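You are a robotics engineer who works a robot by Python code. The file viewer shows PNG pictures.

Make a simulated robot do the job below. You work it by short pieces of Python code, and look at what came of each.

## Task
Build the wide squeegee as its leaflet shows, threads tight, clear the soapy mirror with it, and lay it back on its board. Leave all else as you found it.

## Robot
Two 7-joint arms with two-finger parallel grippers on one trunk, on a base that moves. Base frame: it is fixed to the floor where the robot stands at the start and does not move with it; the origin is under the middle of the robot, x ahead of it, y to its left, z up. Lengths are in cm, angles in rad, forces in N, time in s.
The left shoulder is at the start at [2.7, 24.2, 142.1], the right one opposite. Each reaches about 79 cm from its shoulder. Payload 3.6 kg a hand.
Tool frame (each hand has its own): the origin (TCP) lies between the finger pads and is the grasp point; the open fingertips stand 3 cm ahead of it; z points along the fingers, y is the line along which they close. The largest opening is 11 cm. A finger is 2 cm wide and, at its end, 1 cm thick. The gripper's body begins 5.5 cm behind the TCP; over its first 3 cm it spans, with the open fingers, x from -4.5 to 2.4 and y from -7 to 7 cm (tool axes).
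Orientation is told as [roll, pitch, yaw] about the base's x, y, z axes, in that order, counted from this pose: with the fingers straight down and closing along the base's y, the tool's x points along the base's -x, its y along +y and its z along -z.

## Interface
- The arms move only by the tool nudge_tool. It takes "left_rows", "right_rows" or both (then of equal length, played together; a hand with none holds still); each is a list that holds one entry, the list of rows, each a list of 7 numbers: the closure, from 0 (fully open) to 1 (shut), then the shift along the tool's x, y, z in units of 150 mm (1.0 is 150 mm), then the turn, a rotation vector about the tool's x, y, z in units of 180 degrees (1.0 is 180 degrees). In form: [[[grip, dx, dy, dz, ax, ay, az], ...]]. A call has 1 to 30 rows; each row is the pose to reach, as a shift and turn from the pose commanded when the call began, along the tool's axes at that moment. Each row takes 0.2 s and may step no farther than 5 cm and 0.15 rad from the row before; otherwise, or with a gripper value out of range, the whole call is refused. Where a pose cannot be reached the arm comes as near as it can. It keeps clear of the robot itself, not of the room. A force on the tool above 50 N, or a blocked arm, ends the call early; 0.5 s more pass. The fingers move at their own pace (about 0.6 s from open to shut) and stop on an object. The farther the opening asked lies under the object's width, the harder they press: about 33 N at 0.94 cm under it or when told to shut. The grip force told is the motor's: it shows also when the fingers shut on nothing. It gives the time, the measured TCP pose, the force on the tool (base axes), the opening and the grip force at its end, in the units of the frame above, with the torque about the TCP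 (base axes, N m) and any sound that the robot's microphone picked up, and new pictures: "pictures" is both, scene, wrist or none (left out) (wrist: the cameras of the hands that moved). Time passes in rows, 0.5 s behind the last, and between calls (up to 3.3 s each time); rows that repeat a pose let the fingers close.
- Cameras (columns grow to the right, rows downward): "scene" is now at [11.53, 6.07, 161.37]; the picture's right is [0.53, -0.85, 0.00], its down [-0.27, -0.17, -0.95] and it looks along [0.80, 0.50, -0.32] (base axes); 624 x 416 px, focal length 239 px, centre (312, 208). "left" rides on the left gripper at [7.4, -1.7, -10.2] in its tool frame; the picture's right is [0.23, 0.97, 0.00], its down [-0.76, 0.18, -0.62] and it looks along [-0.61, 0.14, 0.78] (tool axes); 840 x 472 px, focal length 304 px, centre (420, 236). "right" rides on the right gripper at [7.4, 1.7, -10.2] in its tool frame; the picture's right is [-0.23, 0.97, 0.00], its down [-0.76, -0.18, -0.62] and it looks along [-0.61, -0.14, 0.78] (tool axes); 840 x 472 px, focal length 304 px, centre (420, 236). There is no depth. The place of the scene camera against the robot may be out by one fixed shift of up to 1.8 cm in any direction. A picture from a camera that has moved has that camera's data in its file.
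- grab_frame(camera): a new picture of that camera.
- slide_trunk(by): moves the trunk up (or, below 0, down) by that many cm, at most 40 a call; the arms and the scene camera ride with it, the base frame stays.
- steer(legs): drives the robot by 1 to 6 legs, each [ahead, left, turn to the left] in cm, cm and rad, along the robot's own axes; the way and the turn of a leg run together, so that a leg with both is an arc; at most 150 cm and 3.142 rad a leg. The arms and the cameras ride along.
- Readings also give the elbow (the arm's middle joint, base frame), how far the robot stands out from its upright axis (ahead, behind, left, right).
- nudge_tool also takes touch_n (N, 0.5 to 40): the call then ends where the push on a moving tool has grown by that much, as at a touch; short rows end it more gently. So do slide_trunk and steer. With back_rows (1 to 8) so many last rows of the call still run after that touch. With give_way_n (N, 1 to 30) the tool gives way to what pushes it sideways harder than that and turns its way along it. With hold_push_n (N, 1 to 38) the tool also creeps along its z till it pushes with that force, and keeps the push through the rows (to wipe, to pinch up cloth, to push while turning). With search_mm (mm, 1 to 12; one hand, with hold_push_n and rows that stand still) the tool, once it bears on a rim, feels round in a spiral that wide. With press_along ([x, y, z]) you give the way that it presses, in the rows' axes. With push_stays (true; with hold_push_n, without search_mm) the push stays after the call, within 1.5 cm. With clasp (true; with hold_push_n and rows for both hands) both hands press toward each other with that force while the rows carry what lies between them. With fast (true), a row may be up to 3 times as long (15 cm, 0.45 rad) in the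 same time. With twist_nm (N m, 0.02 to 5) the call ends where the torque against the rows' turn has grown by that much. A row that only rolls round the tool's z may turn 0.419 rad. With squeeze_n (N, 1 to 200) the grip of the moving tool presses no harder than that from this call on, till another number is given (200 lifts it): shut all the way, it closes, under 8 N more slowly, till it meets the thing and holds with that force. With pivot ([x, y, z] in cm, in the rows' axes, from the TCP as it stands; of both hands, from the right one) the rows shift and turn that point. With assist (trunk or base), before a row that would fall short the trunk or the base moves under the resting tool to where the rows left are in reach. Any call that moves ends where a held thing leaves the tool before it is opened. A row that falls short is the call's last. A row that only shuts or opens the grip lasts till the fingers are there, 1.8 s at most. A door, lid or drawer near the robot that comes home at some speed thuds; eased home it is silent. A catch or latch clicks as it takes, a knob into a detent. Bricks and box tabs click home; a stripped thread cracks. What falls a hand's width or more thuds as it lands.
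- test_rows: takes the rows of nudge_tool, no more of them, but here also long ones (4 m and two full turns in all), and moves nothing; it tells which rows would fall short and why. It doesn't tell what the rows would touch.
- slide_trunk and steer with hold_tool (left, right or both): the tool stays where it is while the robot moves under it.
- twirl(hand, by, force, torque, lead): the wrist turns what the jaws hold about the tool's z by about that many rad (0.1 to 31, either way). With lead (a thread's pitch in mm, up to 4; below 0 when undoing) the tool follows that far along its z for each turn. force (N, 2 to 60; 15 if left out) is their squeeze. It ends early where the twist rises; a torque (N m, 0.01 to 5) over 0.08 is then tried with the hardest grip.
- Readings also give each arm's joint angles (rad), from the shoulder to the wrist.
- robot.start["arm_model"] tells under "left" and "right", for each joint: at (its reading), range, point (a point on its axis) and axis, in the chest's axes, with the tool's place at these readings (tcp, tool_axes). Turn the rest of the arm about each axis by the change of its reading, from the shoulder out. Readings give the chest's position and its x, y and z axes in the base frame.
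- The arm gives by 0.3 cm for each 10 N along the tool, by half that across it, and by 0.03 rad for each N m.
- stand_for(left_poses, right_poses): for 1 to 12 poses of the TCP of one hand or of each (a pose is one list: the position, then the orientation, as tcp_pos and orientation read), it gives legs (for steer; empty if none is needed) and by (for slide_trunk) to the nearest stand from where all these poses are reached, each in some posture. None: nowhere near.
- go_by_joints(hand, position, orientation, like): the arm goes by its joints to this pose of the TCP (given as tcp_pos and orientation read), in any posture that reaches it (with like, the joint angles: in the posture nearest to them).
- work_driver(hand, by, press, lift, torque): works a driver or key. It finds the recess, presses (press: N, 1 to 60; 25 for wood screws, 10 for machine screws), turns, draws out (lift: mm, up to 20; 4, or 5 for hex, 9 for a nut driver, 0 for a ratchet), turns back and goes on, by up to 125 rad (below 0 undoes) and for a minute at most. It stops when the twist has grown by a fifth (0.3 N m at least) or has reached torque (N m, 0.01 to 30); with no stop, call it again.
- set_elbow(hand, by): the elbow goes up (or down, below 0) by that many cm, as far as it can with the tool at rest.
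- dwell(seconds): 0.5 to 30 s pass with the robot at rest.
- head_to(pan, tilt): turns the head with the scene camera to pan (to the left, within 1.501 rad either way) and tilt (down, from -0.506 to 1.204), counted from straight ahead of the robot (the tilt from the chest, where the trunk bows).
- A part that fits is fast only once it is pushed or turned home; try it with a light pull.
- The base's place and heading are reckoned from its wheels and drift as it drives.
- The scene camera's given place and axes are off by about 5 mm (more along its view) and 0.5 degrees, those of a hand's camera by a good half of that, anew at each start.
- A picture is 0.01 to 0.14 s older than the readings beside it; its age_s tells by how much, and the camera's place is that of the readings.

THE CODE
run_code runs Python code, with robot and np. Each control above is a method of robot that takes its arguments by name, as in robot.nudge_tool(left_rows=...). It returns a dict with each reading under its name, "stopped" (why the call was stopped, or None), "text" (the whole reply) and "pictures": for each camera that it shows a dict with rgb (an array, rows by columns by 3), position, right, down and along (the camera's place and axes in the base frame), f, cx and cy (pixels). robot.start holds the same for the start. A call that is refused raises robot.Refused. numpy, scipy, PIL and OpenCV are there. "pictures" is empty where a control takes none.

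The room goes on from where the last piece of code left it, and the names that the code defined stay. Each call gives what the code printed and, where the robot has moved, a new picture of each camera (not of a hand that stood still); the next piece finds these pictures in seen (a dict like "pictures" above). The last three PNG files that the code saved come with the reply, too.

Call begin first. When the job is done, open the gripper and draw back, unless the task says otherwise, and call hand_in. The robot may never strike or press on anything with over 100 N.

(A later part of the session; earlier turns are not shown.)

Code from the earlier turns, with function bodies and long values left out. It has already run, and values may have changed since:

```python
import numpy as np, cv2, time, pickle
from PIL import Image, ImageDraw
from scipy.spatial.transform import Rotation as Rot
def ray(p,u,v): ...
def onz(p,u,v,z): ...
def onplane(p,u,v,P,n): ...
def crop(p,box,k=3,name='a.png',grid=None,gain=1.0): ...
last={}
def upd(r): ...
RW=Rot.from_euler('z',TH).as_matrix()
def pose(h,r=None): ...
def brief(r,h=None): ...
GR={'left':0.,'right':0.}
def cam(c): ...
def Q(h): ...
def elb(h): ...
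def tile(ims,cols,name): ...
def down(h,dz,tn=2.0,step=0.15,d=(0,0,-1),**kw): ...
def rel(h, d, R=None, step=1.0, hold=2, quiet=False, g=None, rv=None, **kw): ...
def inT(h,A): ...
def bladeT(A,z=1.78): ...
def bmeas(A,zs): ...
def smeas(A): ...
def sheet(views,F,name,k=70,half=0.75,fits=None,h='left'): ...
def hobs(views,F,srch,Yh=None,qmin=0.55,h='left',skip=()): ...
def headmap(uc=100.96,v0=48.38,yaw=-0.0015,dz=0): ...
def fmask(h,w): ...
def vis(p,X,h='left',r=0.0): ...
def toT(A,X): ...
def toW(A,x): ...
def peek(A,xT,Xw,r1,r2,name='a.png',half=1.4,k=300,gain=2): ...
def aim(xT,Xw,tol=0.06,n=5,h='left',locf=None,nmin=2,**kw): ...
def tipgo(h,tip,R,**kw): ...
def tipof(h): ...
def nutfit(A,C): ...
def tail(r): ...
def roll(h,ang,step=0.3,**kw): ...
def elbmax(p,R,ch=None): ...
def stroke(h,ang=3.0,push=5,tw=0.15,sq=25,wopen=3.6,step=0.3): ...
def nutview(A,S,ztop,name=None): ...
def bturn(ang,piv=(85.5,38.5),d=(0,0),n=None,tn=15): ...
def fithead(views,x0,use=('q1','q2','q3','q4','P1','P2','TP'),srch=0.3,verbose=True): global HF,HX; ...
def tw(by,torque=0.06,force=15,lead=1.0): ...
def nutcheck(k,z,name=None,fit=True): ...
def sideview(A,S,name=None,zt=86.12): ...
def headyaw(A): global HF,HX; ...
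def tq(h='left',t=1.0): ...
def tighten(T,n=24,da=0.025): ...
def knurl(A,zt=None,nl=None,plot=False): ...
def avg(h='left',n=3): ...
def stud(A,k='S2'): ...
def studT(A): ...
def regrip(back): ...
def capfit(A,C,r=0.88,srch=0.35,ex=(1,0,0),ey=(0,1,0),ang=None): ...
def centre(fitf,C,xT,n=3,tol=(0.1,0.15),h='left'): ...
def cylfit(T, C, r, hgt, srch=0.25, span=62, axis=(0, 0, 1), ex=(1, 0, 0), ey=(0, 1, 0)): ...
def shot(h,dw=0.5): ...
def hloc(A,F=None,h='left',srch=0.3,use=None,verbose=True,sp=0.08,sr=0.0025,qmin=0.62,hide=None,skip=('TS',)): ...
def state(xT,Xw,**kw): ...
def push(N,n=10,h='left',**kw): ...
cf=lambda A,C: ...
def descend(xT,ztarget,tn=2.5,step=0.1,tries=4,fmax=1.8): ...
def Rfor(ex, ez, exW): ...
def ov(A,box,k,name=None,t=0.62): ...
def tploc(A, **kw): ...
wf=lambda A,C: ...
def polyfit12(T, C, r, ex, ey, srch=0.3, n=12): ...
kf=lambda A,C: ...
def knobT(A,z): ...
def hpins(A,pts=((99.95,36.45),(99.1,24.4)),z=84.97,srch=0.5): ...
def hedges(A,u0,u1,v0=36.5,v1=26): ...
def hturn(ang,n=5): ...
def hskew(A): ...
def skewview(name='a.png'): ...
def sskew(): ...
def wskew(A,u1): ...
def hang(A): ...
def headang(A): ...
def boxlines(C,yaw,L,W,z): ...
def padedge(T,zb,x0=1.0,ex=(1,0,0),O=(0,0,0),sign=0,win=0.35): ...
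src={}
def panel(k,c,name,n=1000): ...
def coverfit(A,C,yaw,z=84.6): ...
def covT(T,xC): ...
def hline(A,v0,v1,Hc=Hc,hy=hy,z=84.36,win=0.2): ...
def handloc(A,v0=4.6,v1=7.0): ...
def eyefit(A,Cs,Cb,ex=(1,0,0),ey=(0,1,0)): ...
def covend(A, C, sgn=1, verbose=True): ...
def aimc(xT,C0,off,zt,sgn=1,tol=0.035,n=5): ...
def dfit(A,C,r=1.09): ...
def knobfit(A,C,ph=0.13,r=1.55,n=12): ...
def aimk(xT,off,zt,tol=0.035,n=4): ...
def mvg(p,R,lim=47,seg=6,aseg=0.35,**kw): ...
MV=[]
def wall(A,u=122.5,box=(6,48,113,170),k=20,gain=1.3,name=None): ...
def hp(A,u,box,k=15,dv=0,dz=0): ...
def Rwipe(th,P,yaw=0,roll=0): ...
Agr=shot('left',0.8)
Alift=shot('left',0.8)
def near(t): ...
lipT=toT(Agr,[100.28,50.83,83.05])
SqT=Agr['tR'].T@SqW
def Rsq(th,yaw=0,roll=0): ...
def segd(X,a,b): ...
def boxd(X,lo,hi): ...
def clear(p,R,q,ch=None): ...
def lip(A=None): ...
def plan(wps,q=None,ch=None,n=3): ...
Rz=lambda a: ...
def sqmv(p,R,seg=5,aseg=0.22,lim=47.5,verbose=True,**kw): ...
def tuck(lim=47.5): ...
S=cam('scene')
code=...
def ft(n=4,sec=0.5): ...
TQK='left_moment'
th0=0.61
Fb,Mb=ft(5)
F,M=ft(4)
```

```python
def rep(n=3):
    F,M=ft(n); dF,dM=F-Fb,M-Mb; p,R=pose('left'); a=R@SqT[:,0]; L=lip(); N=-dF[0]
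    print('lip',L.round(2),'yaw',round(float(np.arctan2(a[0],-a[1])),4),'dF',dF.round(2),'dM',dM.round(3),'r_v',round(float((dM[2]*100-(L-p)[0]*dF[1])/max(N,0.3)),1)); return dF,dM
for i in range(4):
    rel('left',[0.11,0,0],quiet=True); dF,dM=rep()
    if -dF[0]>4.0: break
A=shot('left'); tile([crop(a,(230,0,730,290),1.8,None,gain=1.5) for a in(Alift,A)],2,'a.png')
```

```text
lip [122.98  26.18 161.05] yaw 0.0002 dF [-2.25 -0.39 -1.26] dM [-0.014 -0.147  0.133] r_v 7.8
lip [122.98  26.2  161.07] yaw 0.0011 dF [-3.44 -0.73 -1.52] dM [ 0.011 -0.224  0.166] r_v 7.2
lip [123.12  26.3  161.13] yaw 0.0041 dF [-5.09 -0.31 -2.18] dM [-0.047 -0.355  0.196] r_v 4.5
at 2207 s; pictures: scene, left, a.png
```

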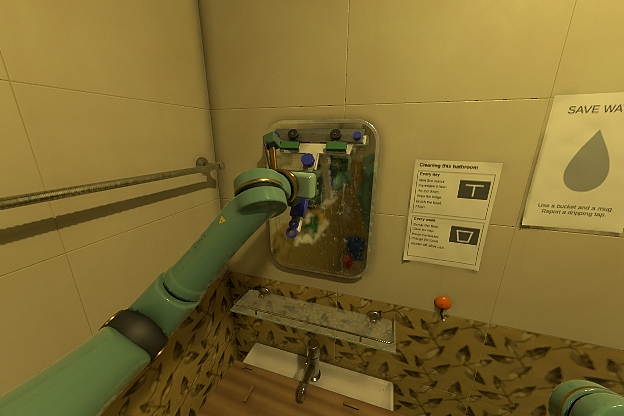

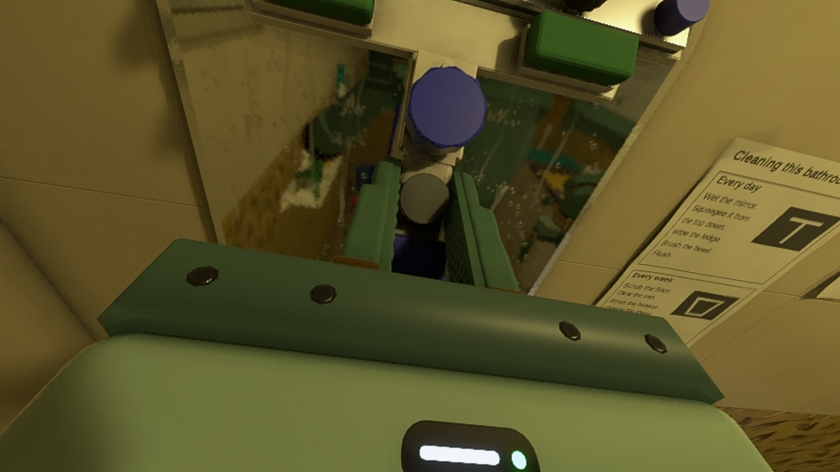

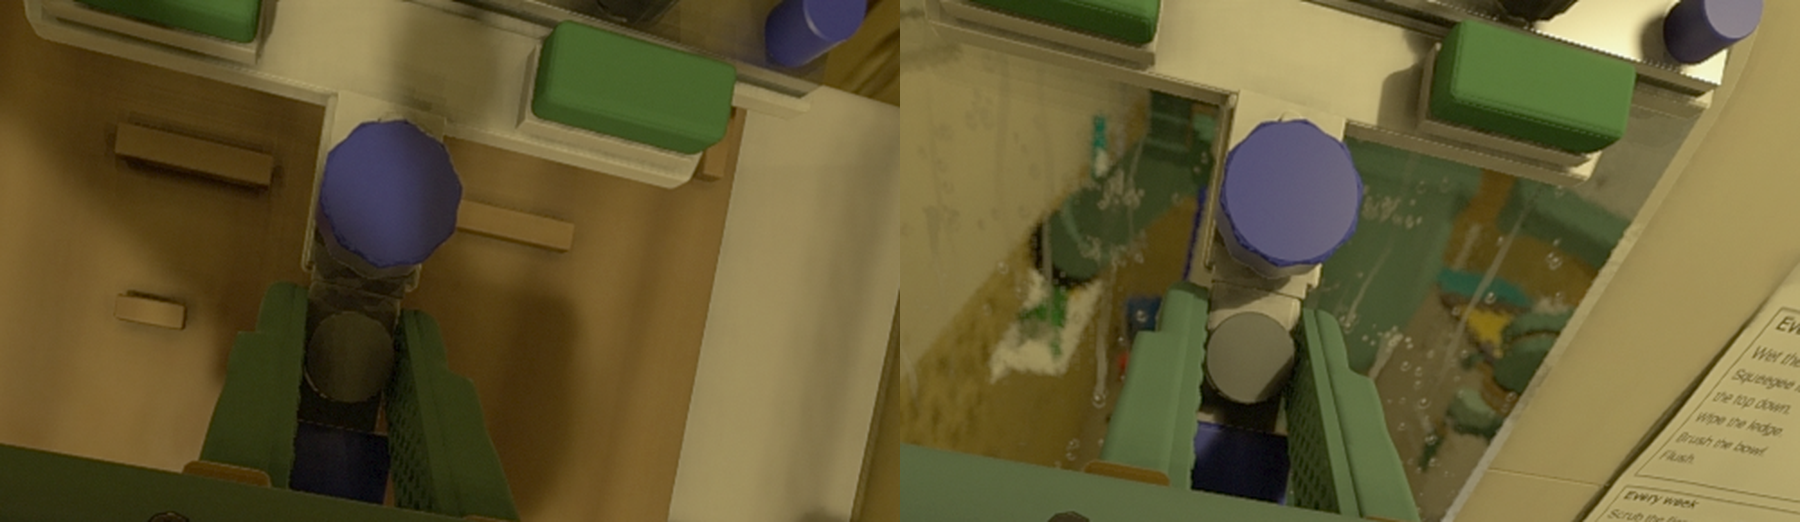

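```python
rel('left',[-2.0,0,0],quiet=True,step=0.5)
YW=0.006
def thz(z): return float(np.interp(z,[118,122,138,170],[np.radians(48),np.radians(46.5),th0,th0]))
def wp(u,v,z,yaw=None): R=Rsq(thz(z),YW if yaw is None else yaw); return np.array([u,v,z])-R@lipT,R
for z in (140,130,126,122,120,118.5): p,R=wp(123.2,31,z); print(z,clear(p,R,Q('left'))['shelf'])
ok=sqmv(*wp(121,31,162.9),lim=47)
for z in (152,141,133,126,119):
    ok=ok and sqmv(*wp(121,31,z),lim=54,seg=11)
    if not ok or elb('left')[0]<61: break
A=shot('left'); S=cam('scene'); Image.fromarray(S['rgb']).resize((1560,1040),Image.LANCZOS).save('a.png')
```

```text
140 9.5
130 6.0
126 4.3
122 2.5
120 1.3
118.5 0.4
[109.6  31.2 152.4] [ 1.01  0.81 -0.34  1.97  0.72 -1.41 -2.13] {'fore': 10.5, 'upper': 22.5, 'shelf': 31.2, 'tap': 44.8, 'wallL': 18.2, 'glass': 2.2, 'board': 55.6, 'bar': 12.3, 'elbv': 46.3, 'elbz': 130.9} [-0.6 -0.4 -3.8]
[109.8  31.2 141.4] [ 0.66  0.83 -0.31  2.05  0.42 -1.18 -2.06] {'fore': 10.9, 'upper': 26.2, 'shelf': 20.8, 'tap': 34.0, 'wallL': 18.2, 'glass': 1.8, 'board': 44.6, 'bar': 10.2, 'elbv': 47.6, 'elbz': 125.1} [ 0.3 -0.  -3.7]
[109.9  31.1 130.3] [ 0.39  0.77 -0.3   1.98  0.06 -0.9  -1.98] {'fore': 10.9, 'upper': 29.9, 'shelf': 11.7, 'tap': 23.5, 'wallL': 18.5, 'glass': 1.8, 'board': 33.6, 'bar': 14.8, 'elbv': 46.8, 'elbz': 120.3} [-0.3 -0.1 -4. ]
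[109.2  31.2 123. ] [ 0.26  0.71 -0.29  1.9  -0.1  -0.78 -1.95] {'fore': 10.9, 'upper': 31.3, 'shelf': 8.5, 'tap': 17.8, 'wallL': 18.2, 'glass': 1.9, 'board': 26.6, 'bar': 20.7, 'elbv': 45.9, 'elbz': 118.1} [-0.3  0.6 -4. ]
[108.3  31.2 117.1] [ 0.2   0.69 -0.32  1.85 -0.13 -0.76 -1.92] {'fore': 11.0, 'upper': 31.7, 'shelf': 5.9, 'tap': 15.2, 'wallL': 18.3, 'glass': 1.9, 'board': 21.4, 'bar': 26.7, 'elbv': 45.6, 'elbz': 117.2} [ 0.  -0.5 -3.9]
[107.6  31.1 111.2] [ 0.15  0.62 -0.32  1.74 -0.23 -0.67 -1.91] {'fore': 10.8, 'upper': 32.5, 'shelf': 2.3, 'tap': 12.3, 'wallL': 18.2, 'glass': 1.9, 'board': 16.0, 'bar': 32.8, 'elbv': 44.1, 'elbz': 115.7} [-0.3 -0.5 -3.6]
at 2221 s; pictures: scene, left, a.png
```

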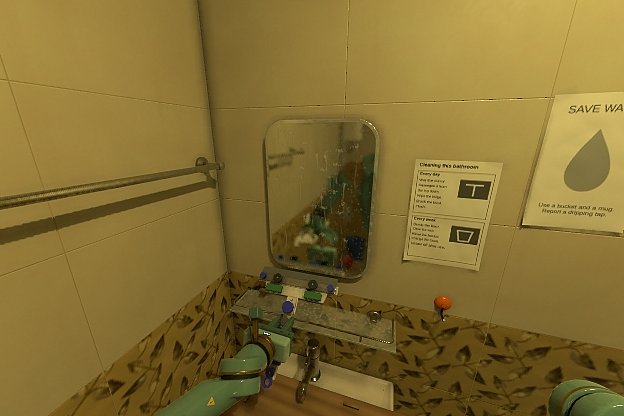

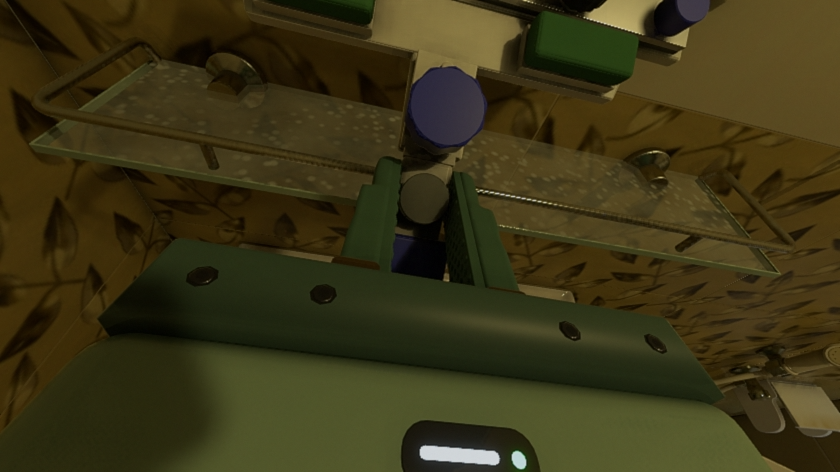

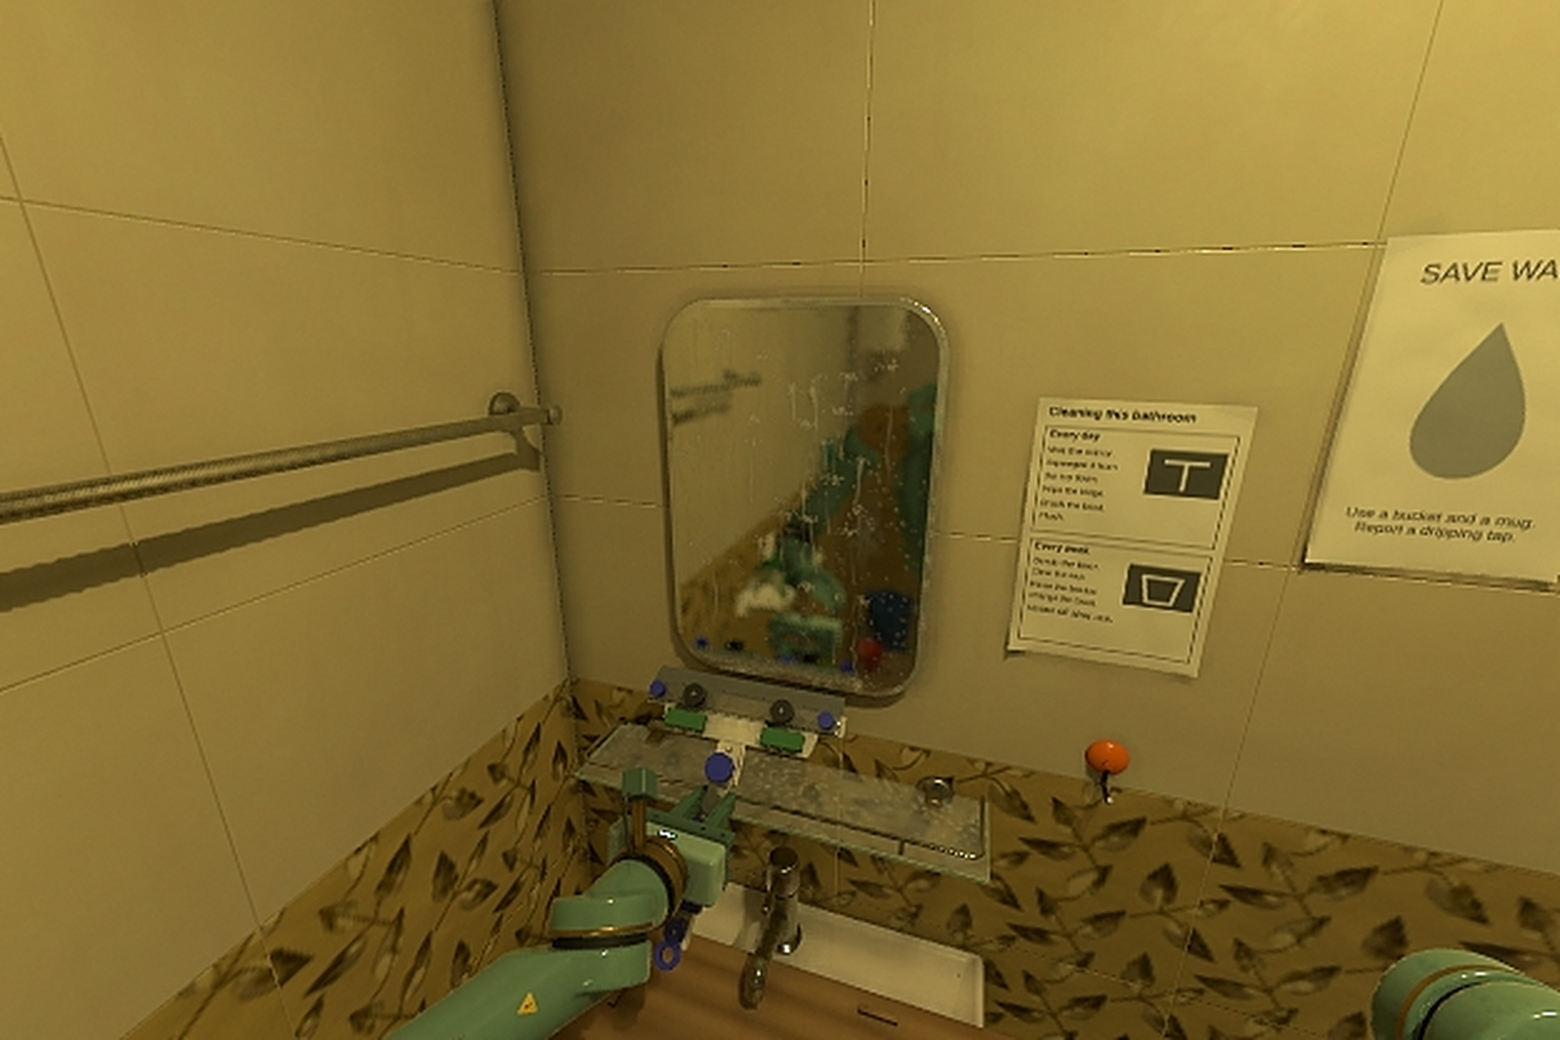

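```python
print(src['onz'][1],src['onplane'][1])
Pb=onz(A,(213.5,166.5),106.3); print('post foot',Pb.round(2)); Pb2=onz(A,(680,247),106.3); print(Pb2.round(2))
print('glass front',onz(A,(32,143),106.3).round(2),onz(A,(778,271),106.3).round(2))
def ray(A,uv):
    d=A['along']+A['right']*(uv[0]-A['cx'])/A['f']+A['down']*(uv[1]-A['cy'])/A['f']; return d
for uv,u in(((205,143),Pb[0]),((698,234),Pb2[0])):
    d=ray(A,uv); print('rail',(A['position']+d*(u-A['position'][0])/d[0]).round(2))
crop(A,(0,20,420,200),4,'a.png',gain=1.8,grid=20)
```

```text
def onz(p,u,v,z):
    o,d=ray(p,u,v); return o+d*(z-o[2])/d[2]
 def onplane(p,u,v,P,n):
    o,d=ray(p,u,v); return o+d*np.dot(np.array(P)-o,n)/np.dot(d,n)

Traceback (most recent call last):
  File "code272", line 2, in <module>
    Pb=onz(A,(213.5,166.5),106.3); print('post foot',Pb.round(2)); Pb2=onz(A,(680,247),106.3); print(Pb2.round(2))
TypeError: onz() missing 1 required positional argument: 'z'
at 2221 s; pictures: none, as the robot has not moved
```

```python
Pb=onz(A,213.5,166.5,106.3); Pb2=onz(A,680,247,106.3); print('post feet',Pb.round(2),Pb2.round(2))
print('glass front',onz(A,32,143,106.3).round(2),onz(A,778,271,106.3).round(2))
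for uv,u in(((205,143),Pb[0]),((698,234),Pb2[0])):
    print('rail',onplane(A,uv[0],uv[1],[u,0,0],[1,0,0]).round(2))
crop(A,(0,20,420,200),4,'a.png',gain=1.8,grid=20)
```

```text
post feet [113.45  43.01 106.3 ] [113.7   10.33 106.3 ]
glass front [112.79  51.86 106.3 ] [112.99   1.81 106.3 ]
rail [113.45  42.97 107.97]
rail [113.7   10.42 107.87]
at 2221 s; pictures: a.png
```

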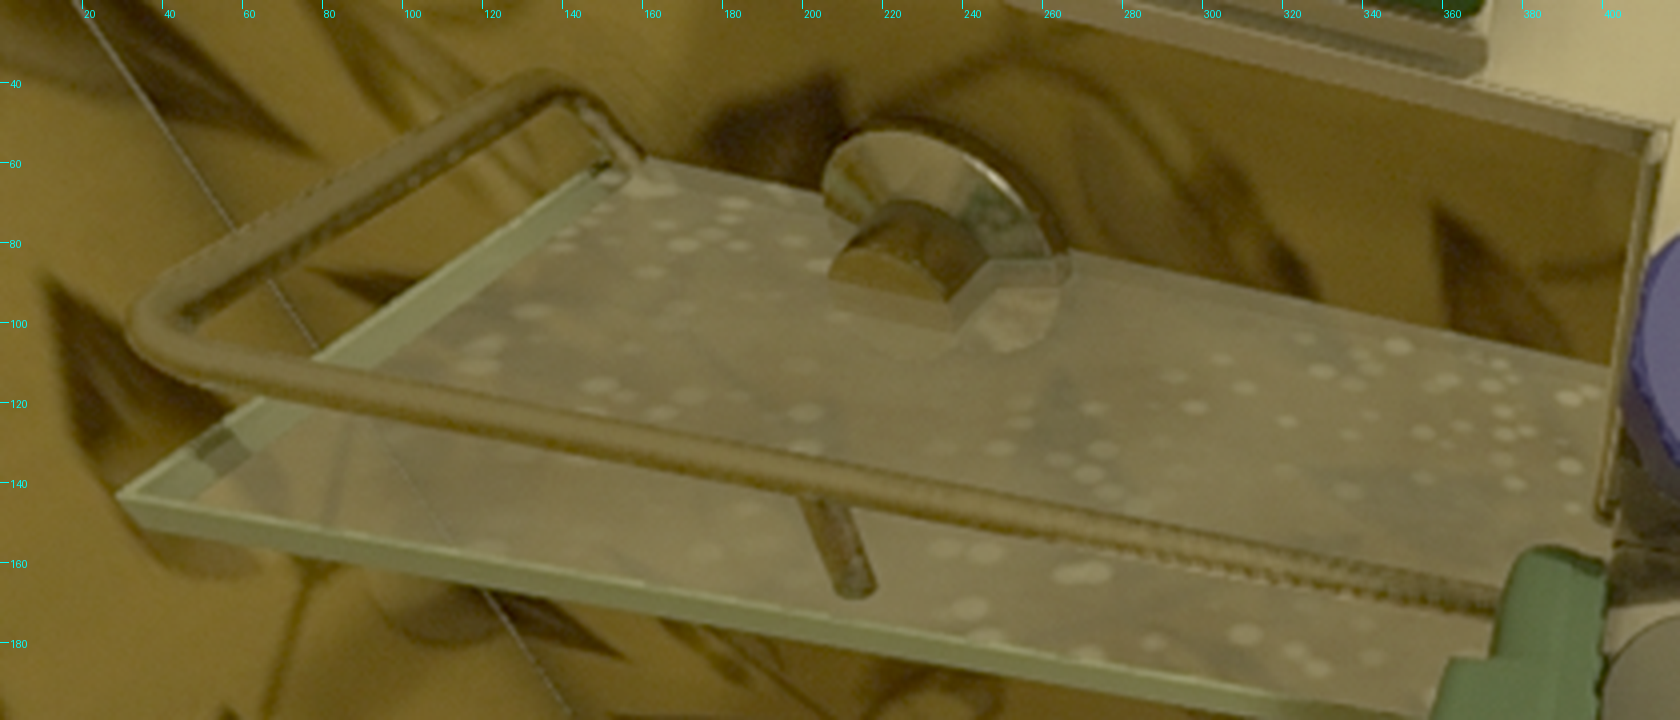

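```python
code='''
def thz(z): return float(np.interp(z,[118.5,131,170],[np.radians(50),th0,th0]))
def stroke(v,z0,z1,step=1.0,du=0.0,hold=0,**kw):
    p0,R0_=wp(123,v,z0); n=int(np.ceil(abs(z1-z0)/step)); rows=[]
    for i in range(1,n+1):
        p,R=wp(123+du*i/n,v,z0+(z1-z0)*i/n); rows.append([GR['left']]+[float(x) for x in R0_.T@(p-p0)/15]+[float(x) for x in Rot.from_matrix(R0_.T@R).as_rotvec()/np.pi])
    rows+=[rows[-1]]*hold
    r=upd(robot.nudge_tool(left_rows=[rows],**kw)); brief(r,'left'); print('  lip',lip().round(2)); return r
'''
exec(code); open('h30.py','w').write(code)
ok=sqmv(*wp(120.5,31,135),lim=54,seg=8) and sqmv(*wp(121.6,31,162.9),lim=47.5,seg=10)
Fb,Mb=ft(4); print('base',Fb.round(2),Mb.round(3),lip())
r=down('left',2.0,tn=2.5,step=0.1,d=(1,0,0)); dF,dM=rep()
if -dF[0]>0.7:
    rel('left',[min(0.35,(4.6+dF[0])/13),0,0],quiet=True); dF,dM=rep()
    stroke(31,162.9,153); dF,dM=rep()
A=shot('left'); tile([crop(a,(230,0,730,290),1.8,None,gain=1.5) for a in(Alift,A)],2,'b.png')
S=cam('scene'); crop(S,(240,100,400,290),6,'a.png')
```

```text
[109.4  31.2 124.2] [ 0.25  0.68 -0.26  1.9  -0.18 -0.74 -1.94] {'fore': 11.0, 'upper': 31.9, 'shelf': 8.5, 'tap': 18.2, 'wallL': 18.3, 'glass': 2.4, 'board': 27.5, 'bar': 19.3, 'elbv': 45.3, 'elbz': 117.7} [ 0.7  0.2 -3.4]
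[110.4  31.3 152.2] [ 1.01  0.79 -0.34  1.94  0.7  -1.39 -2.15] {'fore': 10.7, 'upper': 22.6, 'shelf': 30.8, 'tap': 44.4, 'wallL': 18.2, 'glass': 1.3, 'board': 55.4, 'bar': 12.2, 'elbv': 45.8, 'elbz': 130.9} [-0.1 -0.2 -4.4]
base [ 0.2   0.01 -3.26] [0.002 0.168 0.   ] [121.617  31.049 162.818]
t=2235.6 stop=stopped in row 18 (left hand): the force on the tool changed by as much as was asked; the commanded pose now lies on the row's line, as far along as the tool got
  left: p=[111.92  31.18 152.14] o=[-1.655  1.542  1.471] F=[-0.2 -0.2 -3.4] M=[-0.    0.11  0.01] w=2.31 ff=31.4 el=[ 78.  45. 131.]
lip [123.06  30.94 162.82] yaw 0.0042 dF [-1.57 -0.08 -0.73] dM [ 0.013 -0.099 -0.003] r_v 0.3
lip [123.08  30.95 162.86] yaw 0.0042 dF [-6.4   0.2  -4.19] dM [ 0.015 -0.149  0.007] r_v -0.2
t=2241.7 stop=None
  left: p=[112.18  31.17 142.18] o=[-1.76   1.542  1.364] F=[-2.   0.3 -2.2] M=[-0.05 -0.18  0.02] w=2.31 ff=31.6 el=[ 75.  47. 126.]
  lip [123.3   30.94 152.91]
lip [123.3   30.93 152.91] yaw 0.0041 dF [-2.15 -0.18  0.38] dM [ 0.001 -0.244 -0.01 ] r_v 0.4
at 2244 s; pictures: scene, left, b.png, a.png
```

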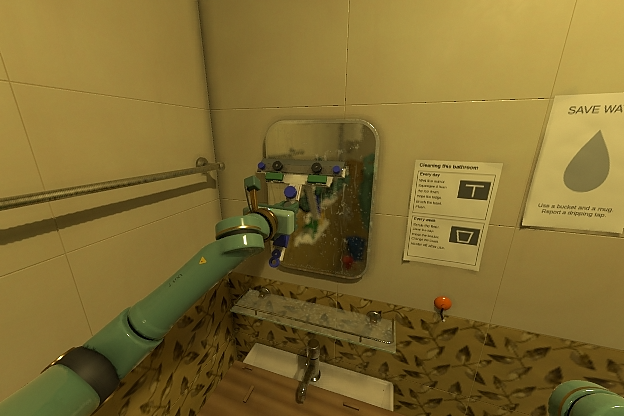

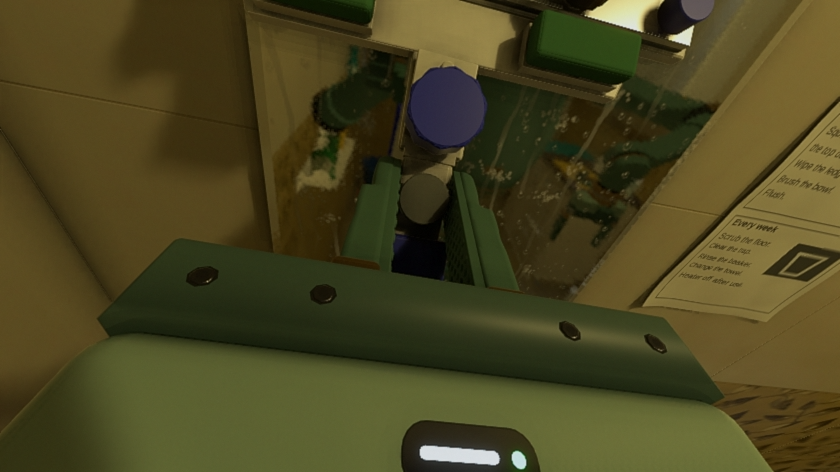

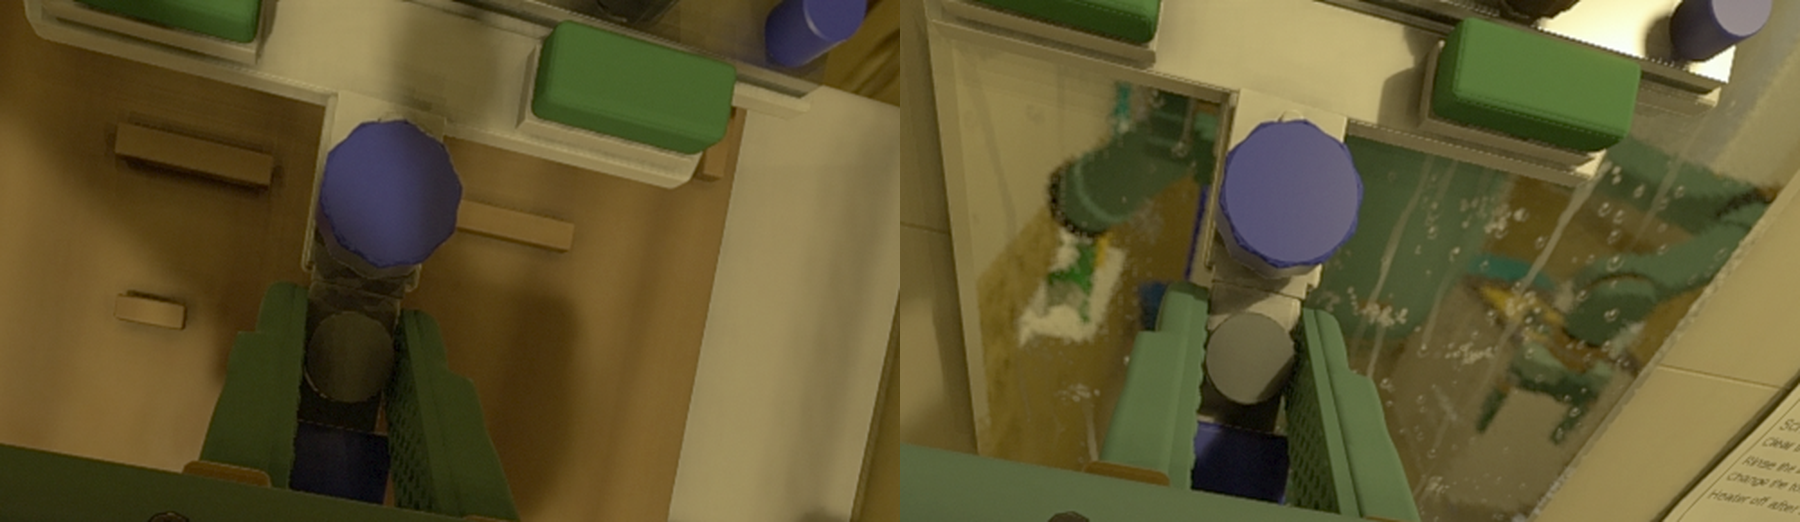

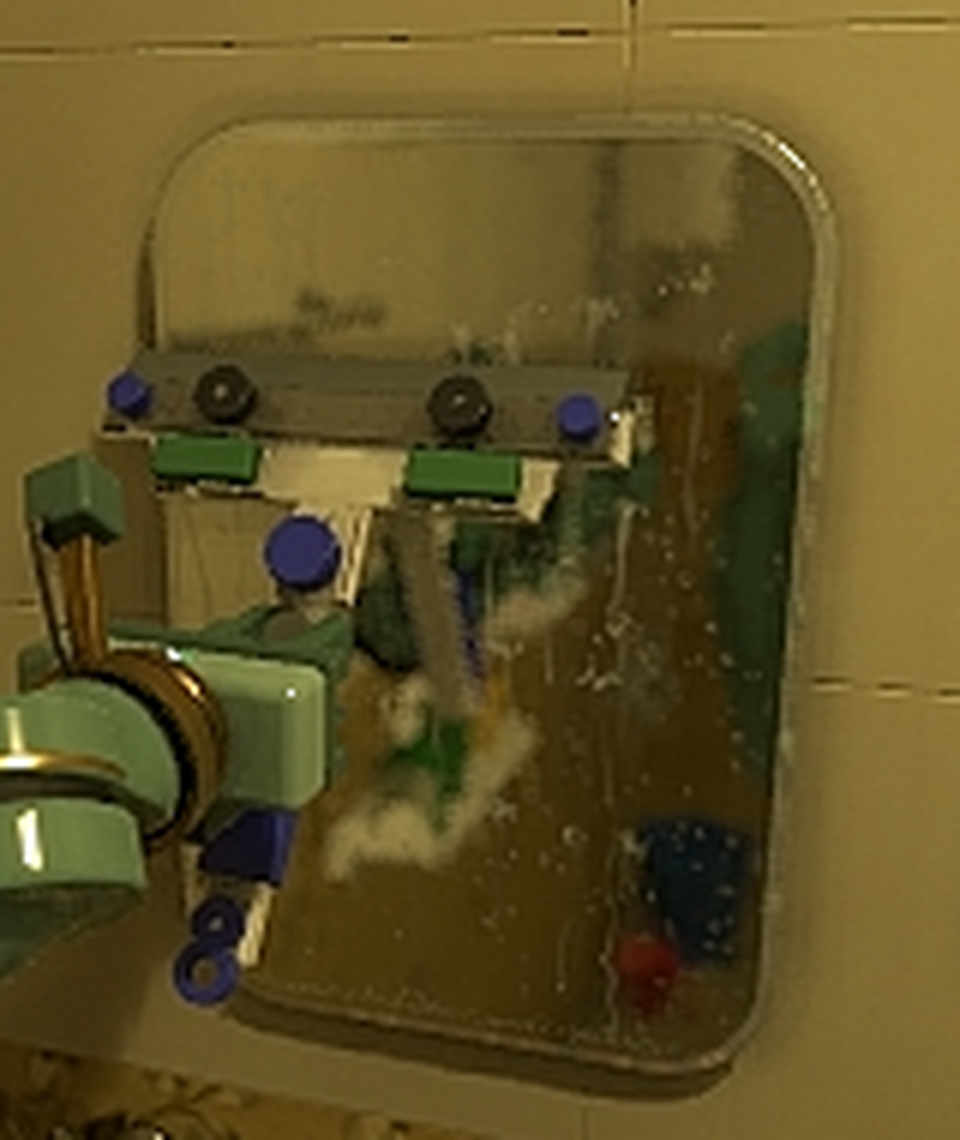

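```python
rel('left',[-1.8,0,0],quiet=True,step=0.5)
A1_=shot('left',0.8)
def slip(A,A0=Alift):
    # turn of the squeegee in the jaws, from the right green pad's centroid and size
    out=[]
    for a in(A0,A):
        im=a['rgb'][5:100,515:650].astype(float); m=(im[...,1]>1.45*im[...,0])&(im[...,1]>1.7*im[...,2])&(im[...,1]>18)
        n,lab,st,cen=cv2.connectedComponentsWithStats(m.astype(np.uint8)); i=1+st[1:,4].argmax(); out.append((cen[i]+[515,5]).round(2).tolist()+[int(st[i,4])])
    return out
print(slip(A),slip(A1_),slip(Agr))
ok=sqmv(*wp(120.5,26.3,172),lim=46,seg=10); U1=shot('left',0.6)
tile([wall(MV[2],122.95,(8,45,145,166),24),wall(U1,122.95,(8,45,145,166),24)],2,'a.png')
tile([crop(a,(230,0,730,290),1.8,None,gain=1.5) for a in(Alift,A1_)],2,'b.png')
```

```text
[[581.07, 48.91, 5355], [580.85, 49.1, 5163]] [[581.07, 48.91, 5355], [580.63, 49.0, 5250]] [[581.07, 48.91, 5355], [581.94, 48.24, 5147]]
   elbow [ 74.  47. 126.] -> [ 74.  44. 123.] 
[109.2  26.4 161.4] [ 1.29  0.5  -0.3   1.84  0.76 -1.73 -2.23] {'fore': 8.6, 'upper': 17.8, 'shelf': 40.1, 'tap': 53.7, 'wallL': 23.1, 'glass': 2.5, 'board': 64.7, 'bar': 21.8, 'elbv': 37.5, 'elbz': 135.4} [ 0.1  0.3 -4.2]
at 2251 s; pictures: scene, left, a.png, b.png
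```

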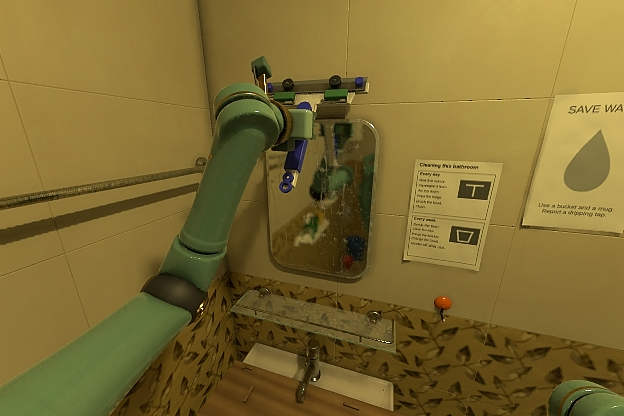

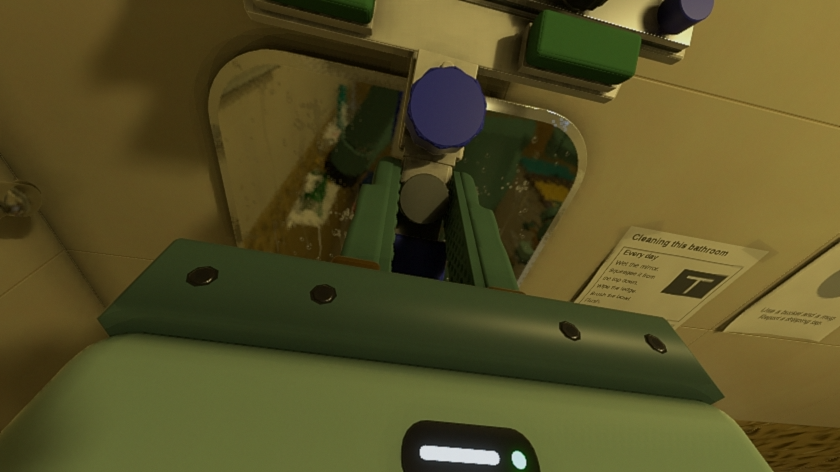

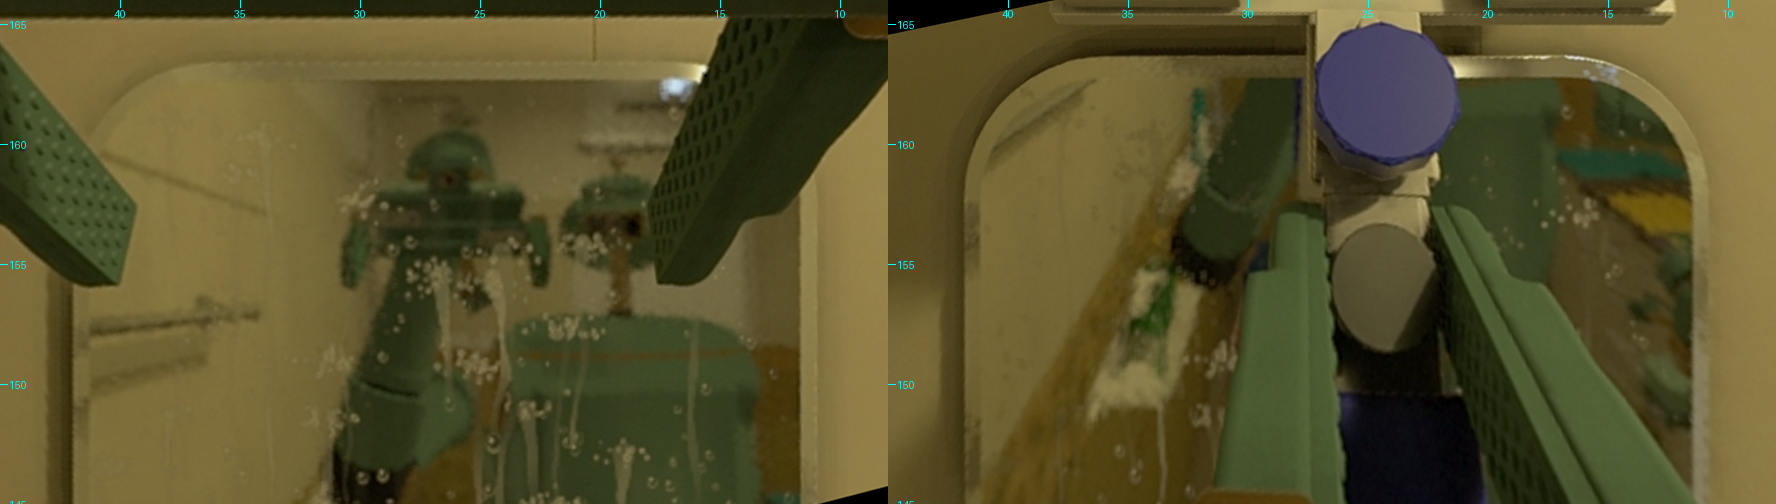

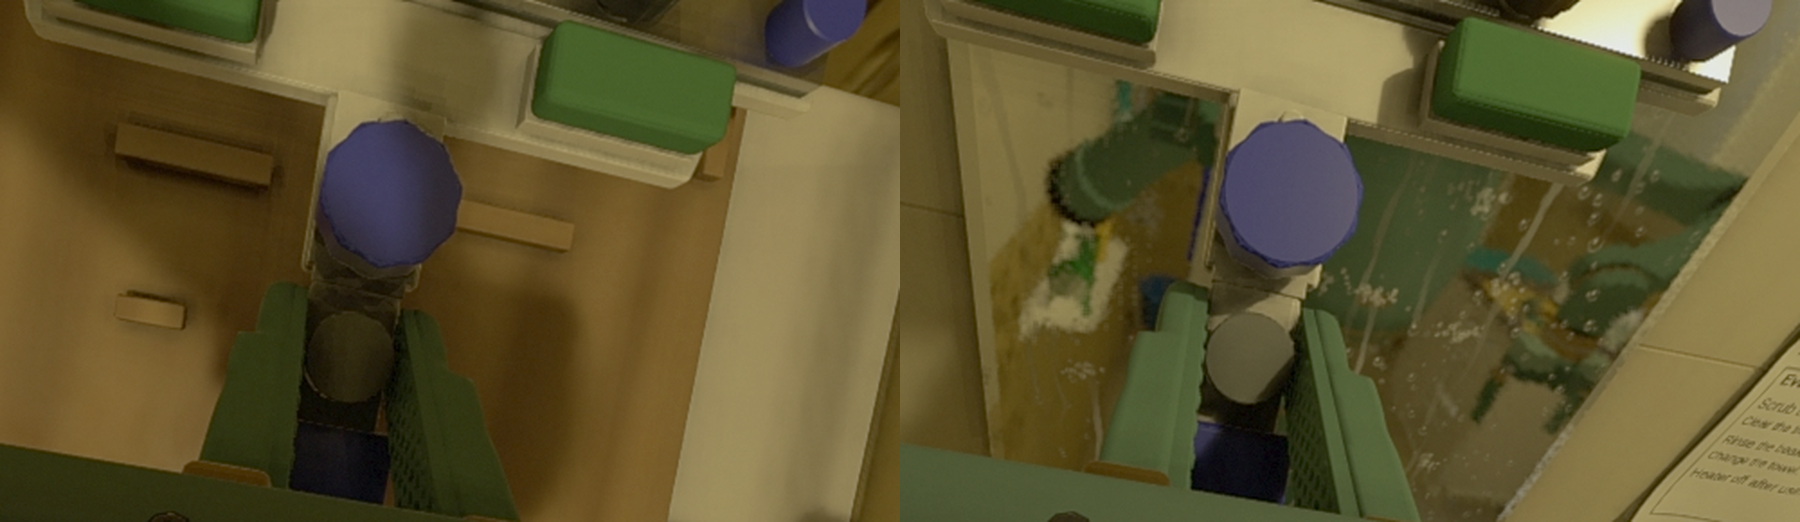

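```python
def capx(A):
    im=A['rgb'][0:45,640:730].astype(float); m=(im[...,2]>0.95*im[...,1])&(im[...,2]>0.85*im[...,0])&(im[...,2]>15)
    n,lab,st,cen=cv2.connectedComponentsWithStats(m.astype(np.uint8)); i=1+st[1:,4].argmax(); return (cen[i]+[640,0]).round(2),int(st[i,4])
print([capx(a) for a in(Agr,Alift,A1_,U1)])
ok=sqmv(*wp(121.9,31,162.9),lim=47.5,seg=10)
r=down('left',2.0,tn=2.5,step=0.1,d=(1,0,0)); dF,dM=rep(2)
if -dF[0]>0.7:
    rel('left',[0.15,0,0],quiet=True)
    stroke(31,162.9,161.9,step=0.25,du=0.4); dF,dM=rep(2); print(capx(shot('left')))
    stroke(31,161.9,150); dF,dM=rep(2)
A=shot('left'); print(capx(A))
S=cam('scene'); crop(S,(240,100,400,290),6,'a.png')
```

```text
[(array([680.04,  15.35]), 1459), (array([680.13,  15.81]), 1502), (array([694.02,   9.09]), 648), (array([686.73,  12.54]), 1029)]
[110.6  30.9 152.4] [ 0.97  0.64 -0.21  1.94  0.69 -1.46 -2.29] {'fore': 10.2, 'upper': 21.3, 'shelf': 31.0, 'tap': 44.6, 'wallL': 18.6, 'glass': 1.1, 'board': 55.6, 'bar': 12.6, 'elbv': 42.3, 'elbz': 128.6} [-0.2 -0.5 -4.5]
t=2257.9 stop=stopped in row 18 (left hand): the force on the tool changed by as much as was asked; the commanded pose now lies on the row's line, as far along as the tool got
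  left: p=[112.01  31.08 152.25] o=[-1.449  1.542  1.676] F=[-0.6 -1.1 -3. ] M=[0.04 0.13 0.02] w=2.31 ff=31.5 el=[ 80.  42. 129.]
lip [123.22  30.87 162.89] yaw 0.0062 dF [-1.38  0.23 -0.83] dM [-0.008  0.     0.01 ] r_v -1.2
t=2260.7 stop=None
  left: p=[112.45  31.04 151.41] o=[-2.078  1.538  1.047] F=[-3.6  0.4 -2.3] M=[ 0.03 -0.38  0.07] w=2.31 ff=31.7 el=[ 79.  42. 129.]
  lip [123.46  30.82 162.26]
lip [123.45  30.82 162.25] yaw 0.008 dF [-4.37 -0.43  0.72] dM [ 0.051 -0.535  0.08 ] r_v 2.9
(array([691.64,   9.63]), 800)
t=2264.9 stop=None
  left: p=[112.61  31.02 139.41] o=[-1.909  1.541  1.213] F=[-2.6  0.5 -2.6] M=[ 0.02 -0.23  0.  ] w=2.27 ff=31.4 el=[ 74.  43. 122.]
  lip [123.68  30.77 150.19]
lip [123.69  30.73 150.18] yaw 0.0011 dF [-2.74  0.02  0.73] dM [-0.009 -0.368 -0.01 ] r_v -0.4
(array([645.08,   9.89]), 253)
at 2266 s; pictures: scene, left, a.png
```

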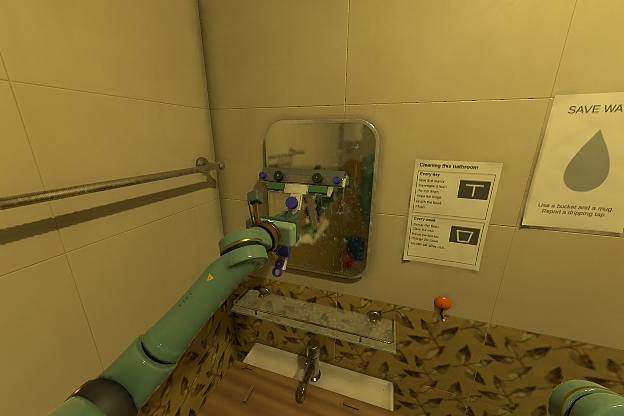

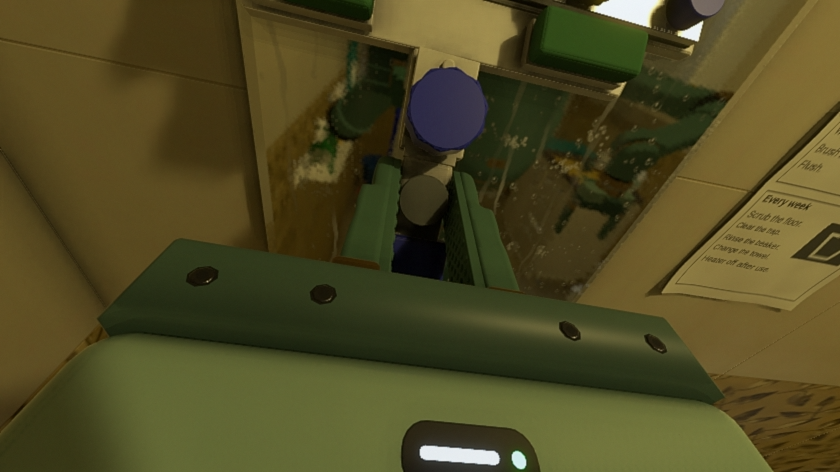

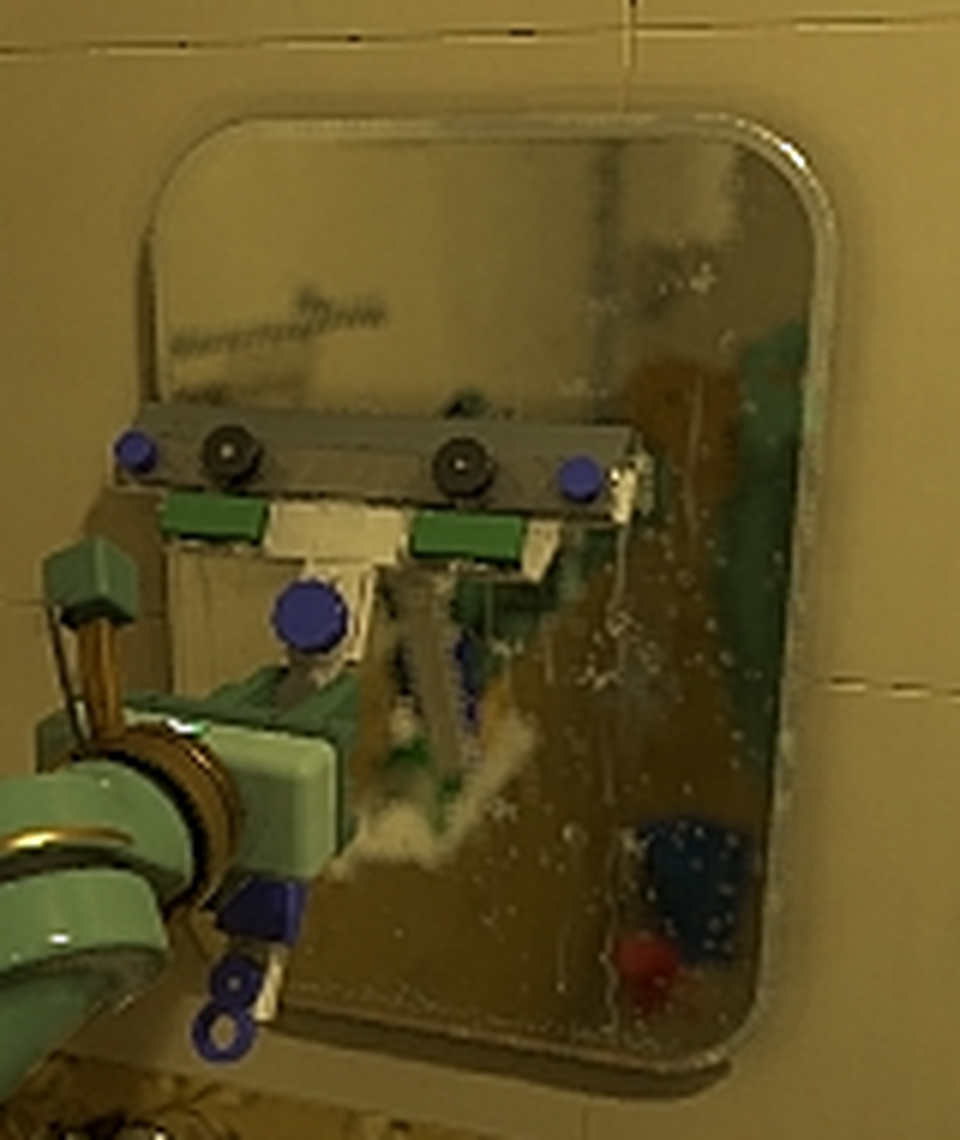

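```python
rel('left',[-2.2,0,0],quiet=True,step=0.5)
A2_=shot('left',0.8)
ok=sqmv(*wp(119.5,21,172),lim=46,seg=10); U2=shot('left',0.6)
ok=sqmv(*wp(119.5,36,172),lim=46,seg=10); U3=shot('left',0.6)
tile([wall(U2,122.95,(8,45,145,166),24),wall(U3,122.95,(8,45,145,166),24)],2,'a.png')
tile([crop(a,(230,0,730,290),1.8,None,gain=1.5,grid=20) for a in(Agr,A2_)],2,'b.png')
```

```text
[108.1  21.2 161.2] [ 1.3   0.33 -0.32  1.86  0.66 -1.84 -2.2 ] {'fore': 7.9, 'upper': 16.4, 'shelf': 40.1, 'tap': 53.7, 'wallL': 28.3, 'glass': 3.6, 'board': 64.4, 'bar': 25.6, 'elbv': 32.3, 'elbz': 134.7} [ 0.   0.  -4.5]
[108.5  36.1 161.2] [ 1.2   0.62 -0.06  1.83  0.93 -1.67 -2.43] {'fore': 8.9, 'upper': 18.0, 'shelf': 40.1, 'tap': 54.2, 'wallL': 13.4, 'glass': 3.1, 'board': 64.5, 'bar': 15.7, 'elbv': 41.8, 'elbz': 134.0} [ 0.1 -0.6 -3.1]
at 2279 s; pictures: scene, left, a.png, b.png
```

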